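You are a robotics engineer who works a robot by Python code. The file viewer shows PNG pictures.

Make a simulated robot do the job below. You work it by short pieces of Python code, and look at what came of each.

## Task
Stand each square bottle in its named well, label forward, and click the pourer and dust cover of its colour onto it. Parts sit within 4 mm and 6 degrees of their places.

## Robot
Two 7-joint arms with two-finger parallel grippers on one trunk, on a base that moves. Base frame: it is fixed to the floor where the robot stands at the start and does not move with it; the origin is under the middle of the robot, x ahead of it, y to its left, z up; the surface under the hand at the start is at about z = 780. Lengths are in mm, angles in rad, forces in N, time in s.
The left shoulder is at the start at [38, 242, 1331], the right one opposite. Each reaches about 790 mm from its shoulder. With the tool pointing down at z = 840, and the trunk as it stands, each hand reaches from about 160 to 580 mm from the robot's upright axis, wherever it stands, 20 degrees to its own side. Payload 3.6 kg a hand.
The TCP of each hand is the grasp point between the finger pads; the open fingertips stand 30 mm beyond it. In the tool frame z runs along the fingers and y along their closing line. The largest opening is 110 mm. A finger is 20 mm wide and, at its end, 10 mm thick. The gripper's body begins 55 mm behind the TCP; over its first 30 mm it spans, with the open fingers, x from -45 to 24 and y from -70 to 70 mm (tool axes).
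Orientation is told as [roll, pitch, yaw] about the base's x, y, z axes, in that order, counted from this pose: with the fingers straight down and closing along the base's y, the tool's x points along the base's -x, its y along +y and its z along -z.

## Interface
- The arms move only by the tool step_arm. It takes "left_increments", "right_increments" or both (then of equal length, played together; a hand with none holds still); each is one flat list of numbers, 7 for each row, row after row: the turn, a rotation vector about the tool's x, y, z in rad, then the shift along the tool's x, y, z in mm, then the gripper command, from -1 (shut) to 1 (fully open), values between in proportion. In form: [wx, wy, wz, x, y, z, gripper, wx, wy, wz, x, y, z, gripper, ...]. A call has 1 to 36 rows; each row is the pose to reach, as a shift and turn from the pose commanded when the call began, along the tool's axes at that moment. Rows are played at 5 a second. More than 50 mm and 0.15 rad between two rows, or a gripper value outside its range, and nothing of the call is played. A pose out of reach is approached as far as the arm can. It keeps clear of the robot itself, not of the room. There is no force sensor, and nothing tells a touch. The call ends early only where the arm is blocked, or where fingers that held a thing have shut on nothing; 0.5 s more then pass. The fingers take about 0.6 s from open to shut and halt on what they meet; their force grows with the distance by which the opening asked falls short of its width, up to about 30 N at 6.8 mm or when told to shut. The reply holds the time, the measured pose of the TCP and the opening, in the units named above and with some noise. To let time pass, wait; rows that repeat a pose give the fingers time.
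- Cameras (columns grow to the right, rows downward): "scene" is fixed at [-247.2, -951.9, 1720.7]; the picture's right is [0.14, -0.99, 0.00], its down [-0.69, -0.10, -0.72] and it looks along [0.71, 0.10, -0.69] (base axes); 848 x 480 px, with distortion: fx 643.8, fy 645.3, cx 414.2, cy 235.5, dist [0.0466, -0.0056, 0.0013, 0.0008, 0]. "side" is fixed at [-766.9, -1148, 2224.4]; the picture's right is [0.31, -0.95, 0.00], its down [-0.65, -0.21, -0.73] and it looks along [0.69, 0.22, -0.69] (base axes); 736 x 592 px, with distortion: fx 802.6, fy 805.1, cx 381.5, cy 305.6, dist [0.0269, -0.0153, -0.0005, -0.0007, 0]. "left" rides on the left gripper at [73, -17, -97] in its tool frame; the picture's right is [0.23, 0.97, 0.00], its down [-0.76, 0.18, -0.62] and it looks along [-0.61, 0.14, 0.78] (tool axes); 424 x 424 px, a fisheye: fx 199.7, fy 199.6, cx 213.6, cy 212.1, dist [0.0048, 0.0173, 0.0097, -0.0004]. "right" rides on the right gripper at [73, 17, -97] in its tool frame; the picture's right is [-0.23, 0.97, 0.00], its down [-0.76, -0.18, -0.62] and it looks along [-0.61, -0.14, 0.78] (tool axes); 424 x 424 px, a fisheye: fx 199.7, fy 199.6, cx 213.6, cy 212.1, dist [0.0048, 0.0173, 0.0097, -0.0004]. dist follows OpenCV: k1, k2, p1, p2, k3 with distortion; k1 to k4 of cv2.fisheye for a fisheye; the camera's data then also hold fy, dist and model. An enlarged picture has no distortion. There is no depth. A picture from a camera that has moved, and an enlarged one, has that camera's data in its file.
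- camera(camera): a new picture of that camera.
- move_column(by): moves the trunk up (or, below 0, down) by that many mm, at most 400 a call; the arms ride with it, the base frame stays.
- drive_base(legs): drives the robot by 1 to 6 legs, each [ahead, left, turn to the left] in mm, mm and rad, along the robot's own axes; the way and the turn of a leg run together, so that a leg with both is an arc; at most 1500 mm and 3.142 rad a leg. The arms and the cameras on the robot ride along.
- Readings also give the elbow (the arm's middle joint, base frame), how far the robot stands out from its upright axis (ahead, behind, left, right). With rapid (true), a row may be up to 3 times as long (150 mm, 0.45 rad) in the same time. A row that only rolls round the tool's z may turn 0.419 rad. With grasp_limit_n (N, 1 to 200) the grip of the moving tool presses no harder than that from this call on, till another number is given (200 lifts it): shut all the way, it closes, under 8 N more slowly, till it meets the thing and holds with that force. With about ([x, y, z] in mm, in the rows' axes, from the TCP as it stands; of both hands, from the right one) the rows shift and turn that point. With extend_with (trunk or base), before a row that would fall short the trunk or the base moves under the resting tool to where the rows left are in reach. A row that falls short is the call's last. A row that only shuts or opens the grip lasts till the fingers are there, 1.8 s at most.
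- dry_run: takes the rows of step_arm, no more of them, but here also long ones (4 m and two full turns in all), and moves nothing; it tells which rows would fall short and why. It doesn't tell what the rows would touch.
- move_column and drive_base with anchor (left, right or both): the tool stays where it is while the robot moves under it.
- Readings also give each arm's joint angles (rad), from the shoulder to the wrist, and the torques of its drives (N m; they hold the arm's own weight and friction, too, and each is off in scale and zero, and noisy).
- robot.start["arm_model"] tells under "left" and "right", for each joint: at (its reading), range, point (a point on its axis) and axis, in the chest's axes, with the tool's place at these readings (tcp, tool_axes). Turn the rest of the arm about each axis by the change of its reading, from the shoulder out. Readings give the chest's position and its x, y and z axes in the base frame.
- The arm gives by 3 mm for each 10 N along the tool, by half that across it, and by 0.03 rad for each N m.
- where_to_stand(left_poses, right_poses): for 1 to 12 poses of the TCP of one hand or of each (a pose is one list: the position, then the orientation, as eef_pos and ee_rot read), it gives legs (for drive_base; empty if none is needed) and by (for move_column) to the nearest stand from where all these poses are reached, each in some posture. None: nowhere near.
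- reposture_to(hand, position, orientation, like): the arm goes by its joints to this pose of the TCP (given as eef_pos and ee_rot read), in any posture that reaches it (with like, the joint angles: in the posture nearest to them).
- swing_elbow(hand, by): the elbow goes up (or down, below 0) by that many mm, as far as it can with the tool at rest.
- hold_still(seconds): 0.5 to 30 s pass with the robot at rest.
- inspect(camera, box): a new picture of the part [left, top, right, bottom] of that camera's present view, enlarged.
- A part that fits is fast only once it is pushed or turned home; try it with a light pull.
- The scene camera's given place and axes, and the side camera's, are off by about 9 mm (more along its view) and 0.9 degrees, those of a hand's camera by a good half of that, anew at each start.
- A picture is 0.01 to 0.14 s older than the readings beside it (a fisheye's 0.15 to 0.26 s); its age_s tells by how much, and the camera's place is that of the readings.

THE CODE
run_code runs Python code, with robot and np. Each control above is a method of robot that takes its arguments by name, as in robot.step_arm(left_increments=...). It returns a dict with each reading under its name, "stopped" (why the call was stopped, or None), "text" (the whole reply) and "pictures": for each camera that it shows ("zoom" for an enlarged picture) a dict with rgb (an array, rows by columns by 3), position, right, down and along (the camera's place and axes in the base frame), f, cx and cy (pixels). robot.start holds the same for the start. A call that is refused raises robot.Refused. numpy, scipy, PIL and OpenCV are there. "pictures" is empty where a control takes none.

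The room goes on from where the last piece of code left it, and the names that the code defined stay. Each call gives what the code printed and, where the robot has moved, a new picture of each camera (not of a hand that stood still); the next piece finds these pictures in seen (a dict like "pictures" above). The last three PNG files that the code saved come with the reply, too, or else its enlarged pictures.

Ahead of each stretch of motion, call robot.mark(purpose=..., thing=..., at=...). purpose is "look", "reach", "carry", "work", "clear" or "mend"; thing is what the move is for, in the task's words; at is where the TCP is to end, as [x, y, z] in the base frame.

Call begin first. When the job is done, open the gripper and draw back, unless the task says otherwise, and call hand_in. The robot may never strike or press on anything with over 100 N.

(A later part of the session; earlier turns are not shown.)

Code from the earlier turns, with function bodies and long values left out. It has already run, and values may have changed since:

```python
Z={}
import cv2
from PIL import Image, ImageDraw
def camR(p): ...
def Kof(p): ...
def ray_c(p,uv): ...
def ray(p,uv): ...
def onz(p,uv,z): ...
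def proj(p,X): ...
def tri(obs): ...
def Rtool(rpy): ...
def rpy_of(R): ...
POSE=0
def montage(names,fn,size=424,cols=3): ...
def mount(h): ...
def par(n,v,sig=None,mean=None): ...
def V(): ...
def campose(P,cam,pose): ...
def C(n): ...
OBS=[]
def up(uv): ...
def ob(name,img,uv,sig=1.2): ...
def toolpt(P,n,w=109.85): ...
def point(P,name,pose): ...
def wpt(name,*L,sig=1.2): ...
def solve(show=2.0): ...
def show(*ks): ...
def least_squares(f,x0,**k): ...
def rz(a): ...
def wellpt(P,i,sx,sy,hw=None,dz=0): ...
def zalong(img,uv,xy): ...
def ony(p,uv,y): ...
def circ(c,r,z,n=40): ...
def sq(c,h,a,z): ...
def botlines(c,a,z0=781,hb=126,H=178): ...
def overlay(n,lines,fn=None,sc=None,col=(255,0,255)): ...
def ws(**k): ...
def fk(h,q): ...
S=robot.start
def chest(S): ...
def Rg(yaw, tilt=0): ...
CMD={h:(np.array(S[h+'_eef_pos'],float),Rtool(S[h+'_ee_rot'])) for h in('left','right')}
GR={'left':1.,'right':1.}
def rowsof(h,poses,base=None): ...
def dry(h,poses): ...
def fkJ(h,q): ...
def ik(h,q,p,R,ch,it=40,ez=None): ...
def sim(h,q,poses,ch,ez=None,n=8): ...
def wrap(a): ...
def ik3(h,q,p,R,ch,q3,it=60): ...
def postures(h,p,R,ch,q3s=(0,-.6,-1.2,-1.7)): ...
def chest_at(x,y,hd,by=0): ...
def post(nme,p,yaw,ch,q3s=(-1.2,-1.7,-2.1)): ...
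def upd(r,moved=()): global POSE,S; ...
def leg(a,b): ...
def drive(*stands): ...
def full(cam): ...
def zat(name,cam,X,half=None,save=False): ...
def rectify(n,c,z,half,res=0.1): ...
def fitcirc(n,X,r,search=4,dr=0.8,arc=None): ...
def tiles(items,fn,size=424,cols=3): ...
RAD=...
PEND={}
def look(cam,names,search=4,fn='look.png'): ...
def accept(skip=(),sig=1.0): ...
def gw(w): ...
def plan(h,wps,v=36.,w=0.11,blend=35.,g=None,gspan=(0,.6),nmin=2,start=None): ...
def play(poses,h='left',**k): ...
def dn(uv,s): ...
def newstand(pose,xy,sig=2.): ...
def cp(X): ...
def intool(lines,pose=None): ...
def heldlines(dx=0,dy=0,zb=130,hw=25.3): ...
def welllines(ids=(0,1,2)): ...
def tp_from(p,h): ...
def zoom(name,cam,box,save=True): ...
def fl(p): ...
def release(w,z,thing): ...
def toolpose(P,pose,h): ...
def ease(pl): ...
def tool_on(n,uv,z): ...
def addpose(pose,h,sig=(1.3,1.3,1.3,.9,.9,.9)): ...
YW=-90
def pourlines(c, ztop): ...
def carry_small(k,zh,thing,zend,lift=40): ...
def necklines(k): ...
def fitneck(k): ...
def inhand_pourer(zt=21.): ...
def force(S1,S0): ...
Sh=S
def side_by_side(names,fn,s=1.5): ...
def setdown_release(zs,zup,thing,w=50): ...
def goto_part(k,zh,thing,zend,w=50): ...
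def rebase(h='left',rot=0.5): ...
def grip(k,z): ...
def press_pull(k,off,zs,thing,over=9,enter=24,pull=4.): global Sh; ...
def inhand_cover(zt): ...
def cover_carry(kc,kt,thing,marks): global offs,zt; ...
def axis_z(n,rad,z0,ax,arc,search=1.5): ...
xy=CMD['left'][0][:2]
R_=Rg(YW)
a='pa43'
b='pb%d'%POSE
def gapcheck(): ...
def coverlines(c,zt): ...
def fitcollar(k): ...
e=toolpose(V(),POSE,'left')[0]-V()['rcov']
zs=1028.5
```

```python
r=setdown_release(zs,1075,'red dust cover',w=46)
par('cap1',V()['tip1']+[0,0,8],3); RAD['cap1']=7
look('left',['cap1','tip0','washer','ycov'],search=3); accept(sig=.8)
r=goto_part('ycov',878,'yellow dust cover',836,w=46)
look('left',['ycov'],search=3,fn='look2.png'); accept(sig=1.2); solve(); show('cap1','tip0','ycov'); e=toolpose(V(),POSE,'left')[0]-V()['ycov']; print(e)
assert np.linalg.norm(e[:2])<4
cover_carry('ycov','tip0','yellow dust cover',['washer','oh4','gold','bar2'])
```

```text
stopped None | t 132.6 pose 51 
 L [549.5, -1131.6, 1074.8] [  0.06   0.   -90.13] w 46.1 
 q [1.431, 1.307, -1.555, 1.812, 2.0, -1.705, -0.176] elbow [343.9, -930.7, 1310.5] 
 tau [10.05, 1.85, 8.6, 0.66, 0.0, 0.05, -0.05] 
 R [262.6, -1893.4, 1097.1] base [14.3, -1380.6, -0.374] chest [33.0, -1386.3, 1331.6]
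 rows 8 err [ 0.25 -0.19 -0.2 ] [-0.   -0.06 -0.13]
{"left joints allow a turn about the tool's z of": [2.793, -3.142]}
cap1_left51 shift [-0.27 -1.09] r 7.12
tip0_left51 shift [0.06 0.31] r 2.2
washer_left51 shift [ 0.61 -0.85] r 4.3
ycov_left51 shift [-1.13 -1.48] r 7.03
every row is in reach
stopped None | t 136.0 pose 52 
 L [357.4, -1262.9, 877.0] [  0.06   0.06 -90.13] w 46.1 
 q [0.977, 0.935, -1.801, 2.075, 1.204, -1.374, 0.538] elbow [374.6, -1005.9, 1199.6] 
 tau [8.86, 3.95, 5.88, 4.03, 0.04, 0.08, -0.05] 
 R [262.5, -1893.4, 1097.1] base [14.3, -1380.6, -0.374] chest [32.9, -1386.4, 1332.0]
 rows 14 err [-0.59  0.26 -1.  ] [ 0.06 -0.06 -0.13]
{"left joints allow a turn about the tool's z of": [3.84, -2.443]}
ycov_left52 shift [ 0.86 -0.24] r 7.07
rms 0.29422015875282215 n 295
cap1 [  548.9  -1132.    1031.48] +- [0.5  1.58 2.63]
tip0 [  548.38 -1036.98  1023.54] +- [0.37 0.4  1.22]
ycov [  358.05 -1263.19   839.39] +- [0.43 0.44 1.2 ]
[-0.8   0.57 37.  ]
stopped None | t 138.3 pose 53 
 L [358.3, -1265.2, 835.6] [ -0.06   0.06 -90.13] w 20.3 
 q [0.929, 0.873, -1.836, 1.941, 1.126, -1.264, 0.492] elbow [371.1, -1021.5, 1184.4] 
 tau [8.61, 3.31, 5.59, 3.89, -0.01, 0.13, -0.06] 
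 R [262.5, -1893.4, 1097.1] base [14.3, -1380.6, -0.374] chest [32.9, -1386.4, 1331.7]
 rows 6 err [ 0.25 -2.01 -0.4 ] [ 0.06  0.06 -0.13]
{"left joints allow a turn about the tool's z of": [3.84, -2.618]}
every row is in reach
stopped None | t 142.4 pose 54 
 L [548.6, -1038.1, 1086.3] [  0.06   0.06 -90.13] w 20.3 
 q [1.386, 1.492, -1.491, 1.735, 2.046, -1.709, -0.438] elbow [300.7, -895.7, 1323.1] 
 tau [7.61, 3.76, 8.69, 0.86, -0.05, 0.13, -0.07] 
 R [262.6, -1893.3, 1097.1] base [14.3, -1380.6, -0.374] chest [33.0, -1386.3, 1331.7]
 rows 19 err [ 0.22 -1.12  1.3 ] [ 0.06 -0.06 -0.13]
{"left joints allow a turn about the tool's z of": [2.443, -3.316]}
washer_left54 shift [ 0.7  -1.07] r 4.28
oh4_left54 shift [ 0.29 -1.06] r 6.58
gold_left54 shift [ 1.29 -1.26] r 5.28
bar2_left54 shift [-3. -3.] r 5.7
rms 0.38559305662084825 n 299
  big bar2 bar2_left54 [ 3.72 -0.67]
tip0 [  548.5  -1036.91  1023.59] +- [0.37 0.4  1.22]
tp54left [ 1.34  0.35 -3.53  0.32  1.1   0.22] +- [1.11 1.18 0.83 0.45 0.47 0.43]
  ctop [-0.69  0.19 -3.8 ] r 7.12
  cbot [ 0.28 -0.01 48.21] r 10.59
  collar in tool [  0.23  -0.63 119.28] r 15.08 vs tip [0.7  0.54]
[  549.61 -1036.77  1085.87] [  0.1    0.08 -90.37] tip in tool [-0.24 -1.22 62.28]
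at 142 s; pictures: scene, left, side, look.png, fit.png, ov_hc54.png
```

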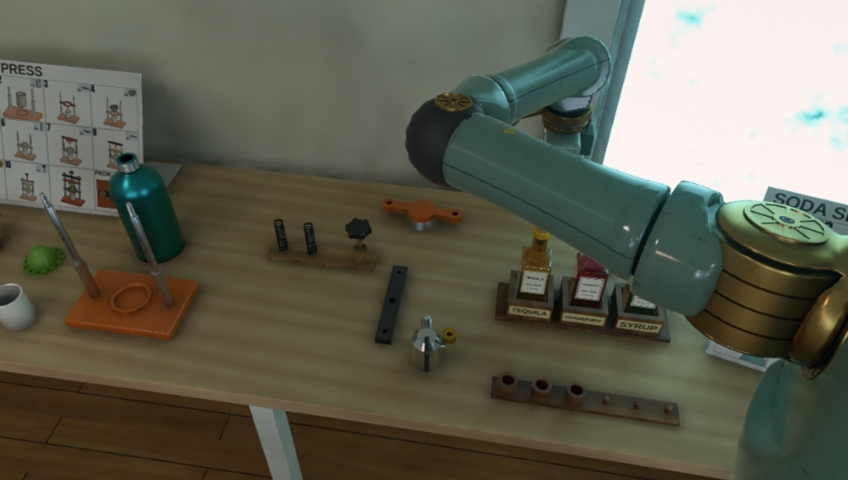

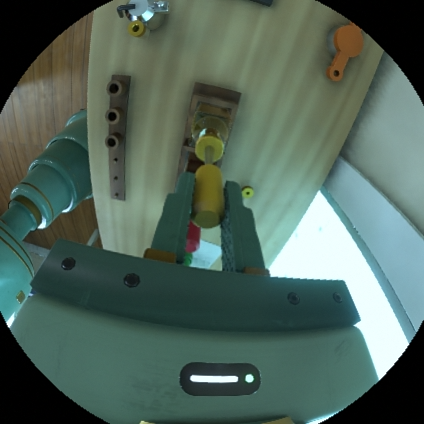

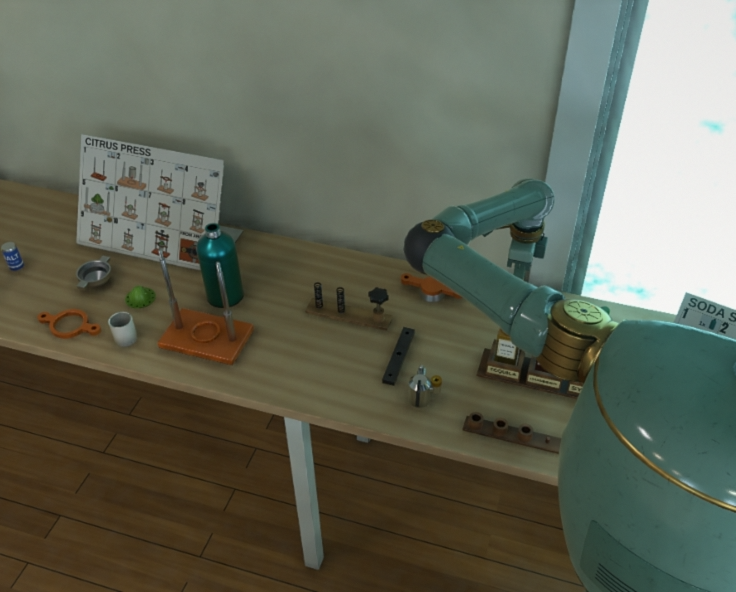

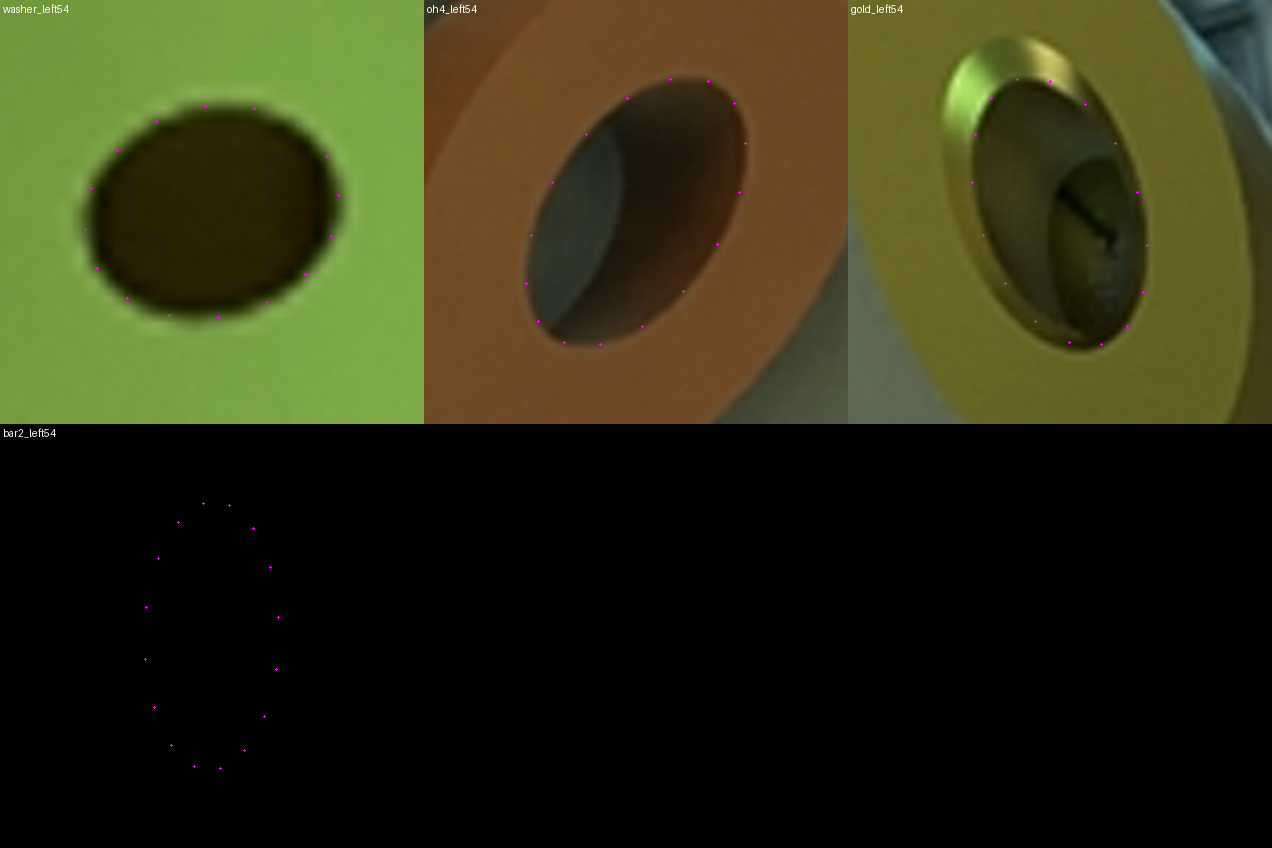

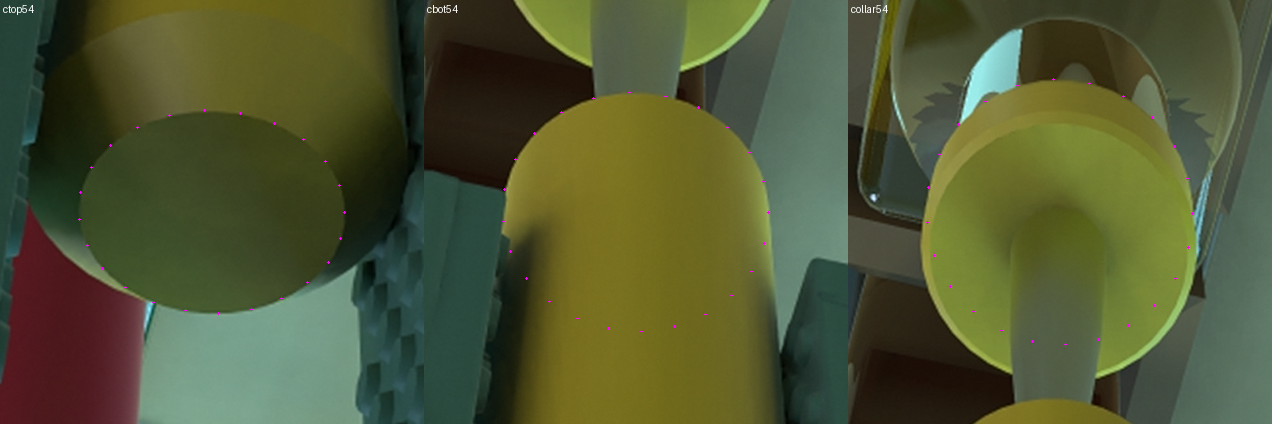

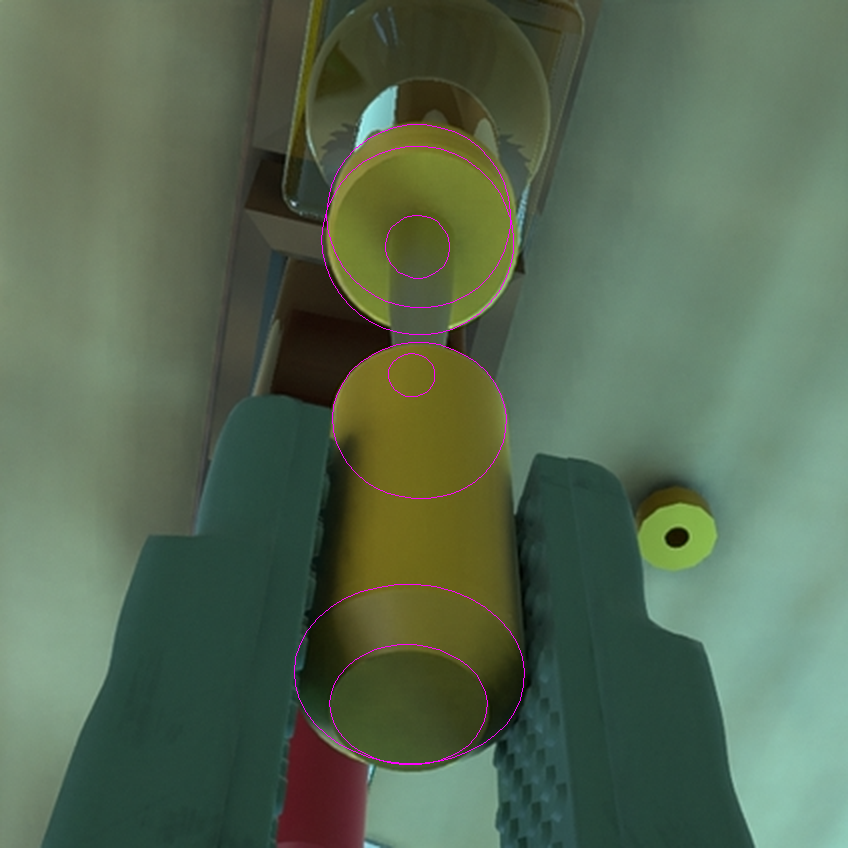

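```python
OBS[:]=[o for o in OBS if o[1]!='bar2_left54']; solve(); fitcollar('tip0')
zs=1028.5
ok=press_pull('tip0',(0.1,0),zs,'yellow dust cover',enter=42,over=10)
gapcheck()
```

```text
rms 0.29473857497761097 n 298
  collar in tool [  0.24  -0.66 119.3 ] r 15.05 vs tip [-0.13  0.12]
stopped None | t 145.2 pose 55 
 L [548.3, -1037.7, 1027.7] [  0.17   0.11 -89.55] w 20.3 
 q [1.264, 1.443, -1.536, 1.676, 1.92, -1.494, -0.518] elbow [308.9, -904.5, 1307.1] 
 tau [1.68, 1.24, 2.54, 0.83, 0.23, 0.6, -0.11] 
 R [262.1, -1893.5, 1095.9] base [14.3, -1380.6, -0.372] chest [31.3, -1386.4, 1330.2]
 rows 13 err [-0.09 -0.59  9.2 ] [ 0.12 -0.17  0.45]
{"left joints allow a turn about the tool's z of": [2.443, -3.491]}
seat z 1028.5 force [  0.81  -1.31 -19.93]
stopped None | t 146.3 pose 56 
 L [550.1, -1036.8, 1032.1] [ -0.11   0.06 -89.67] w 20.3 
 q [1.271, 1.45, -1.529, 1.684, 1.934, -1.513, -0.51] elbow [305.6, -902.6, 1308.2] 
 tau [9.43, 4.63, 9.54, 0.61, -0.09, 0.1, -0.07] 
 R [263.1, -1893.8, 1096.9] base [14.3, -1380.6, -0.374] chest [34.3, -1385.9, 1331.8]
 rows 5 err [ 1.71  0.31 -0.4 ] [0.06 0.11 0.33]
{"left joints allow a turn about the tool's z of": [2.443, -3.491]}
force [-0.04  0.9   4.59]
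cover bottom [(np.float64(48.8), np.float64(21.2))]
collar top [(np.float64(49.0), np.float64(31.2))]
at 146 s; pictures: scene, left, side, a.png, d1.png, d2.png
```

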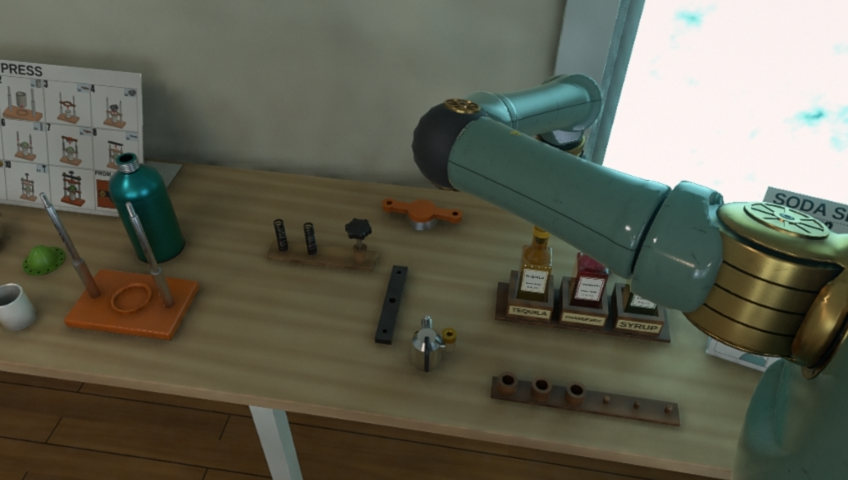

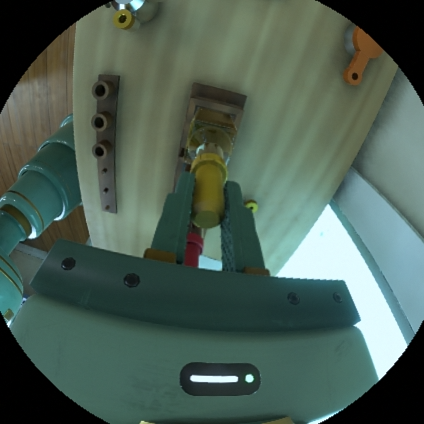

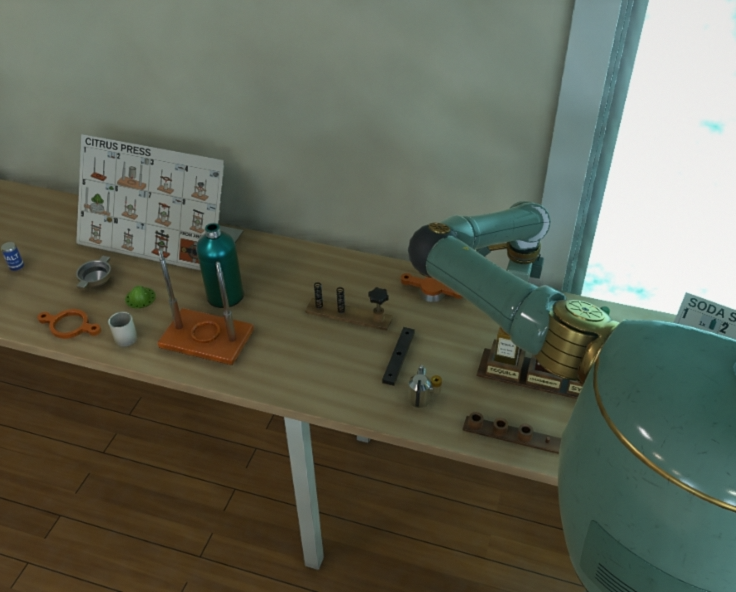

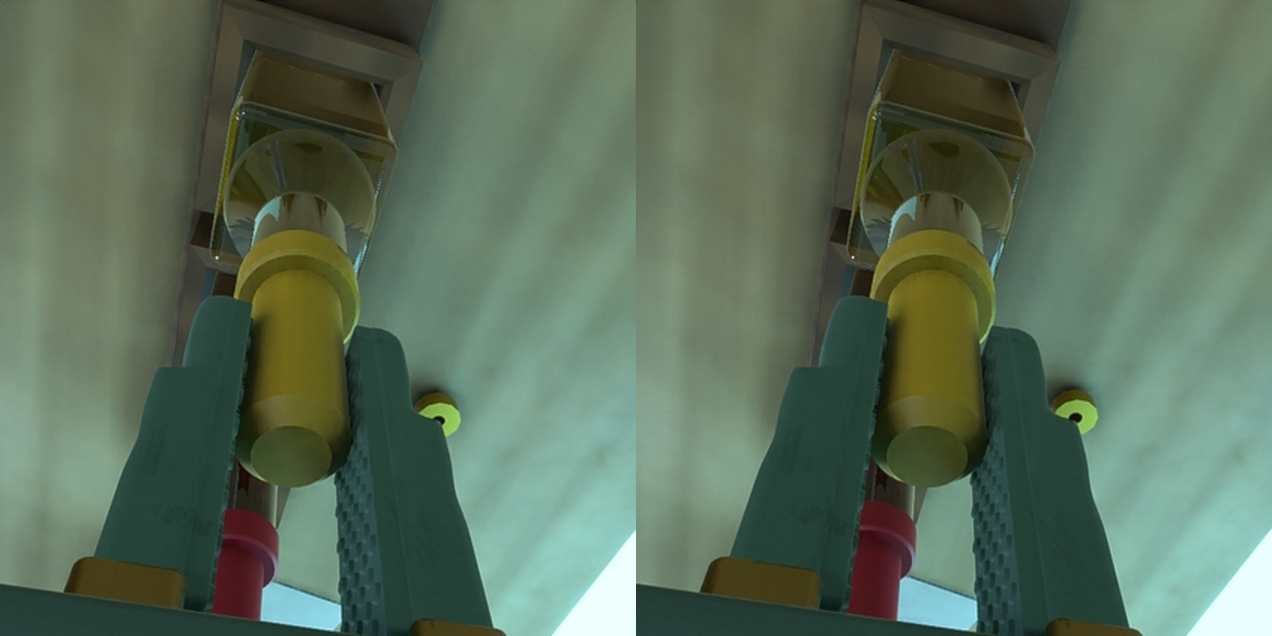

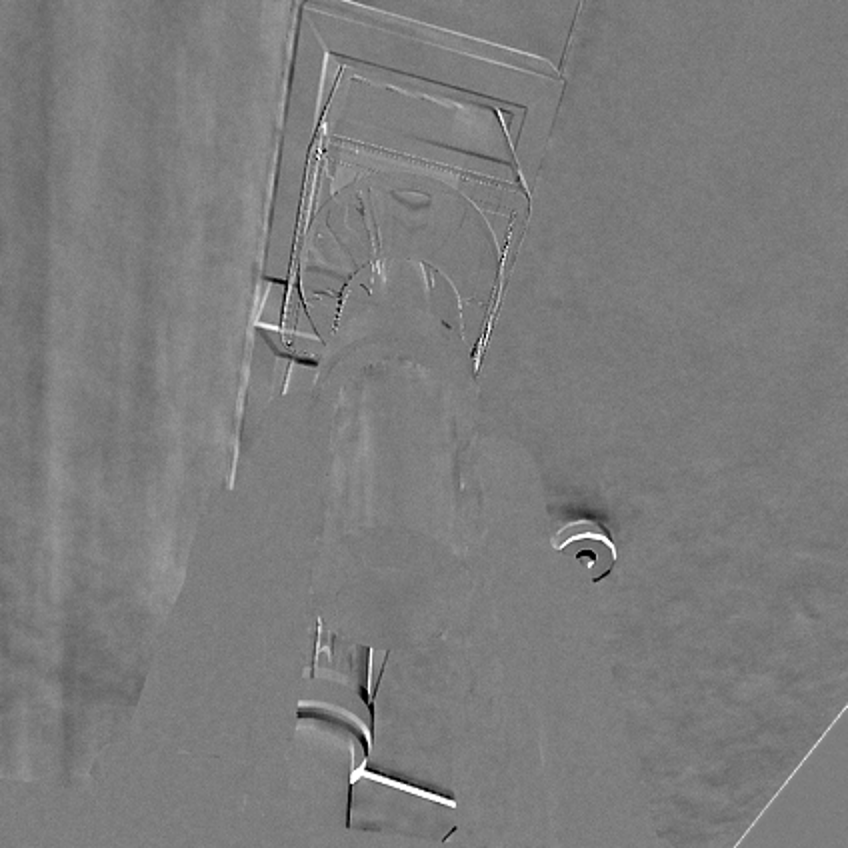

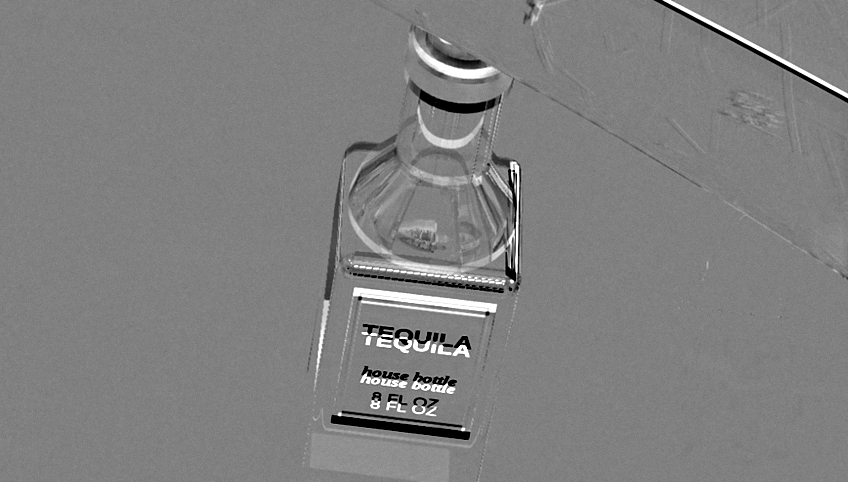

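```python
p0,Rc=CMD['left']; xy=p0[:2]; z1=zs-3; end=[450,-1190,1140]
rows=[(np.array([*xy,(p0[2]+z1)/2]),Rc,-1),(np.array([*xy,z1]),Rc,-1),(np.array([*xy,z1]),Rc,gw(50))]
GR['left']=1.
rows+=ease(plan('left',[([*xy,1100],Rc,28),(end,Rc,32)],blend=30,start=(np.array([*xy,z1]),Rc)))
t=dry('left',rows); print(t); assert t.startswith('every')
robot.mark(purpose='clear',thing='yellow dust cover',at=fl(end))
r=play(rows)
par('cap0',V()['tip0']+[0,0,8],3); RAD['cap0']=7
look('left',['cap0','cap1','cap2'],search=4)
for i in range(3):
    n='cap%d_left%d'%(i,POSE); print(i,'top vs well centre',(onz(C(n),PEND[n][1],1031.5)-wellpt(V(),i,0,0))[:2])
zoom('fin','left',[220,20,380,190]); zoom('fin2','scene',[480,200,690,350]);
```

```text
every row is in reach
stopped None | t 150.0 pose 57 
 L [450.6, -1190.6, 1139.6] [ -0.06   0.06 -89.67] w 110.0 
 q [1.587, 1.347, -1.532, 2.25, 2.19, -1.925, 0.33] elbow [335.6, -924.9, 1326.1] 
 tau [7.82, 0.11, 7.72, 0.32, -0.14, 0.19, -0.08] 
 R [262.8, -1894.0, 1096.7] base [14.3, -1380.6, -0.374] chest [34.0, -1386.2, 1331.8]
 rows 15 err [ 0.6 -0.6 -0.4] [0.06 0.06 0.33]
{"left joints allow a turn about the tool's z of": [3.316, -2.618]}
cap0_left57 shift [0.34 0.37] r 7.0
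cap1_left57 shift [0.89 0.08] r 7.04
cap2_left57 shift [ 0.72 -0.4 ] r 7.04
0 top vs well centre [-0.22  1.03]
1 top vs well centre [1.21 0.8 ]
2 top vs well centre [0.11 0.45]
at 150 s; pictures: scene, left, side, look.png, fin.png, fin2.png
```

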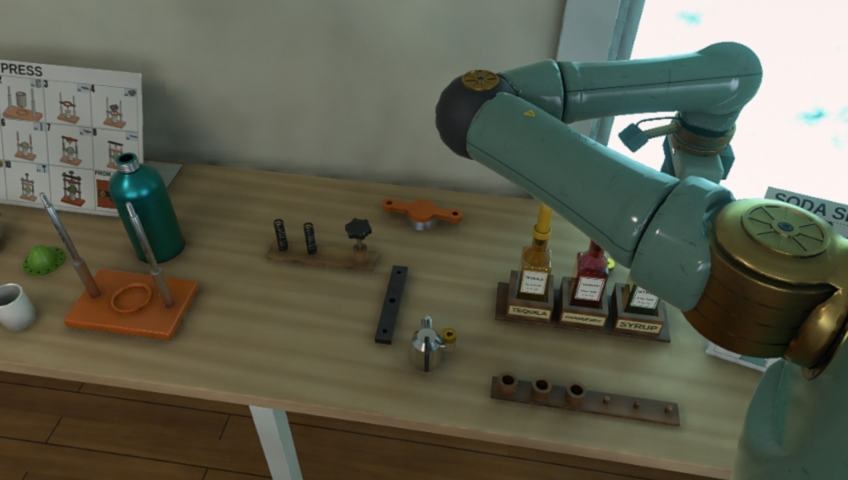

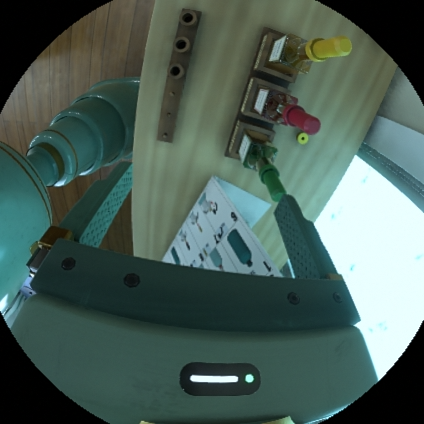

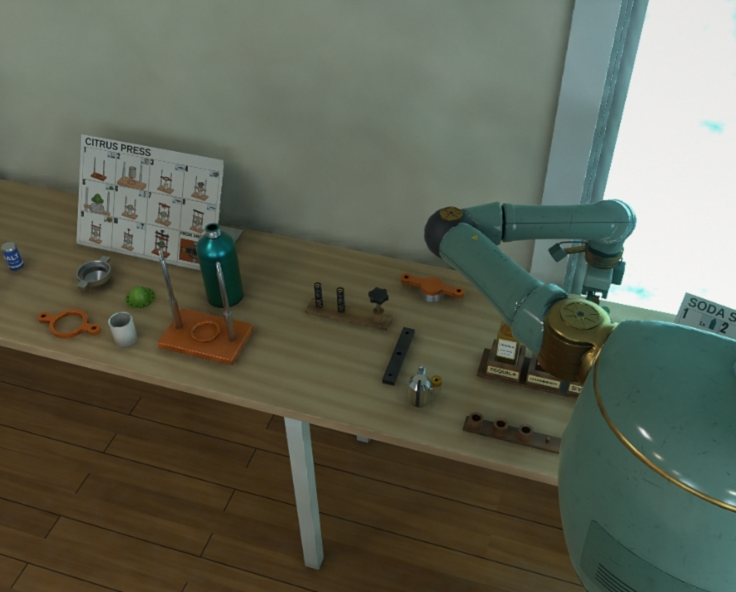

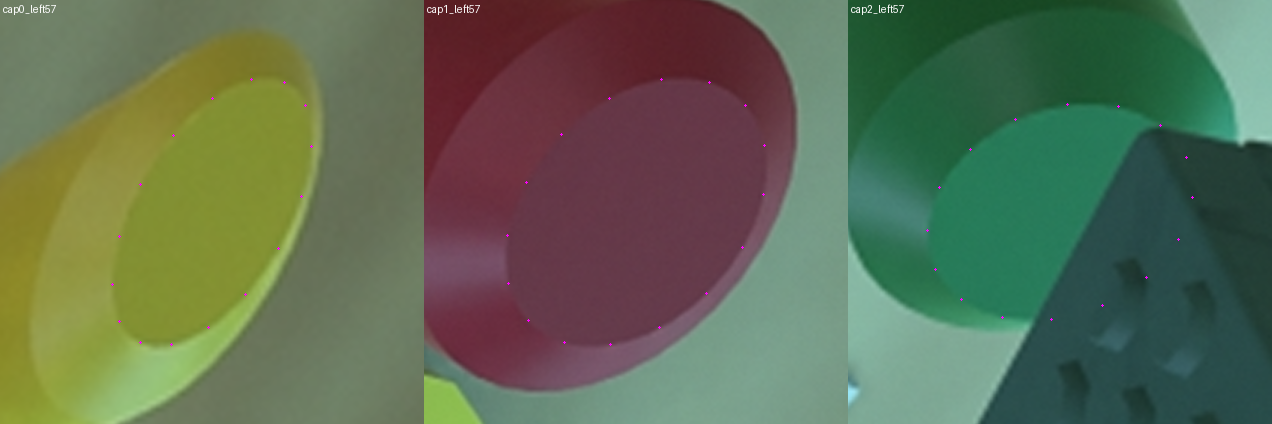

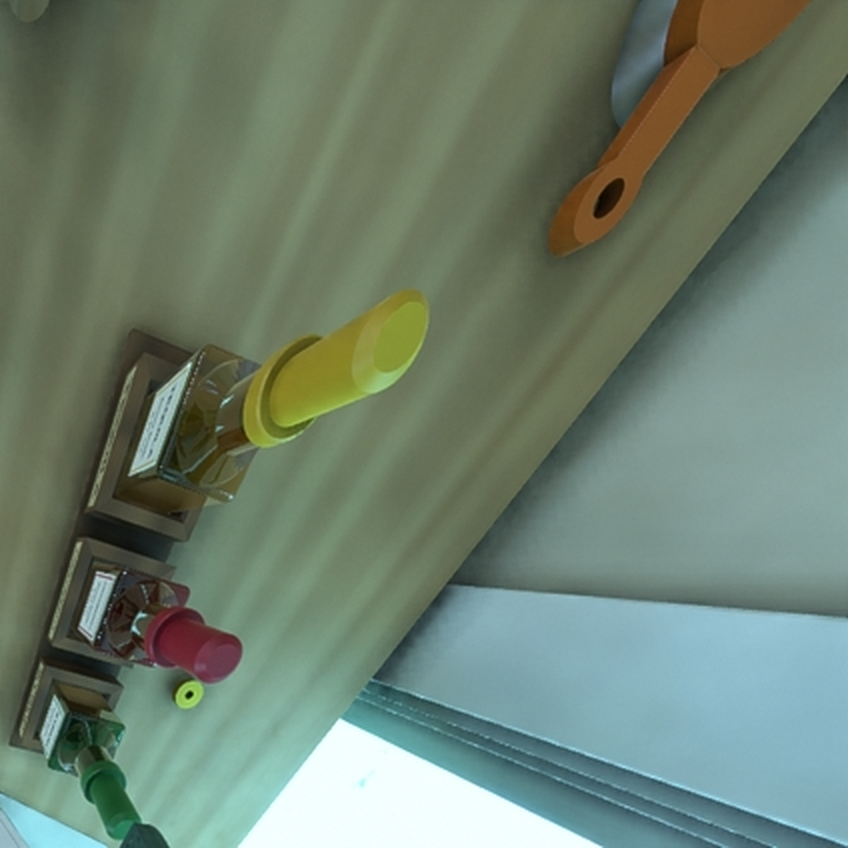

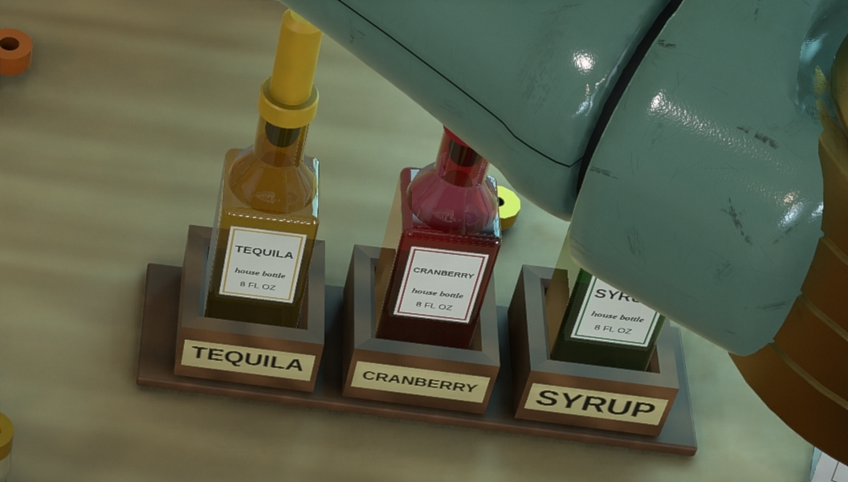

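Request:
hand_in()

```text
Handed in.
```

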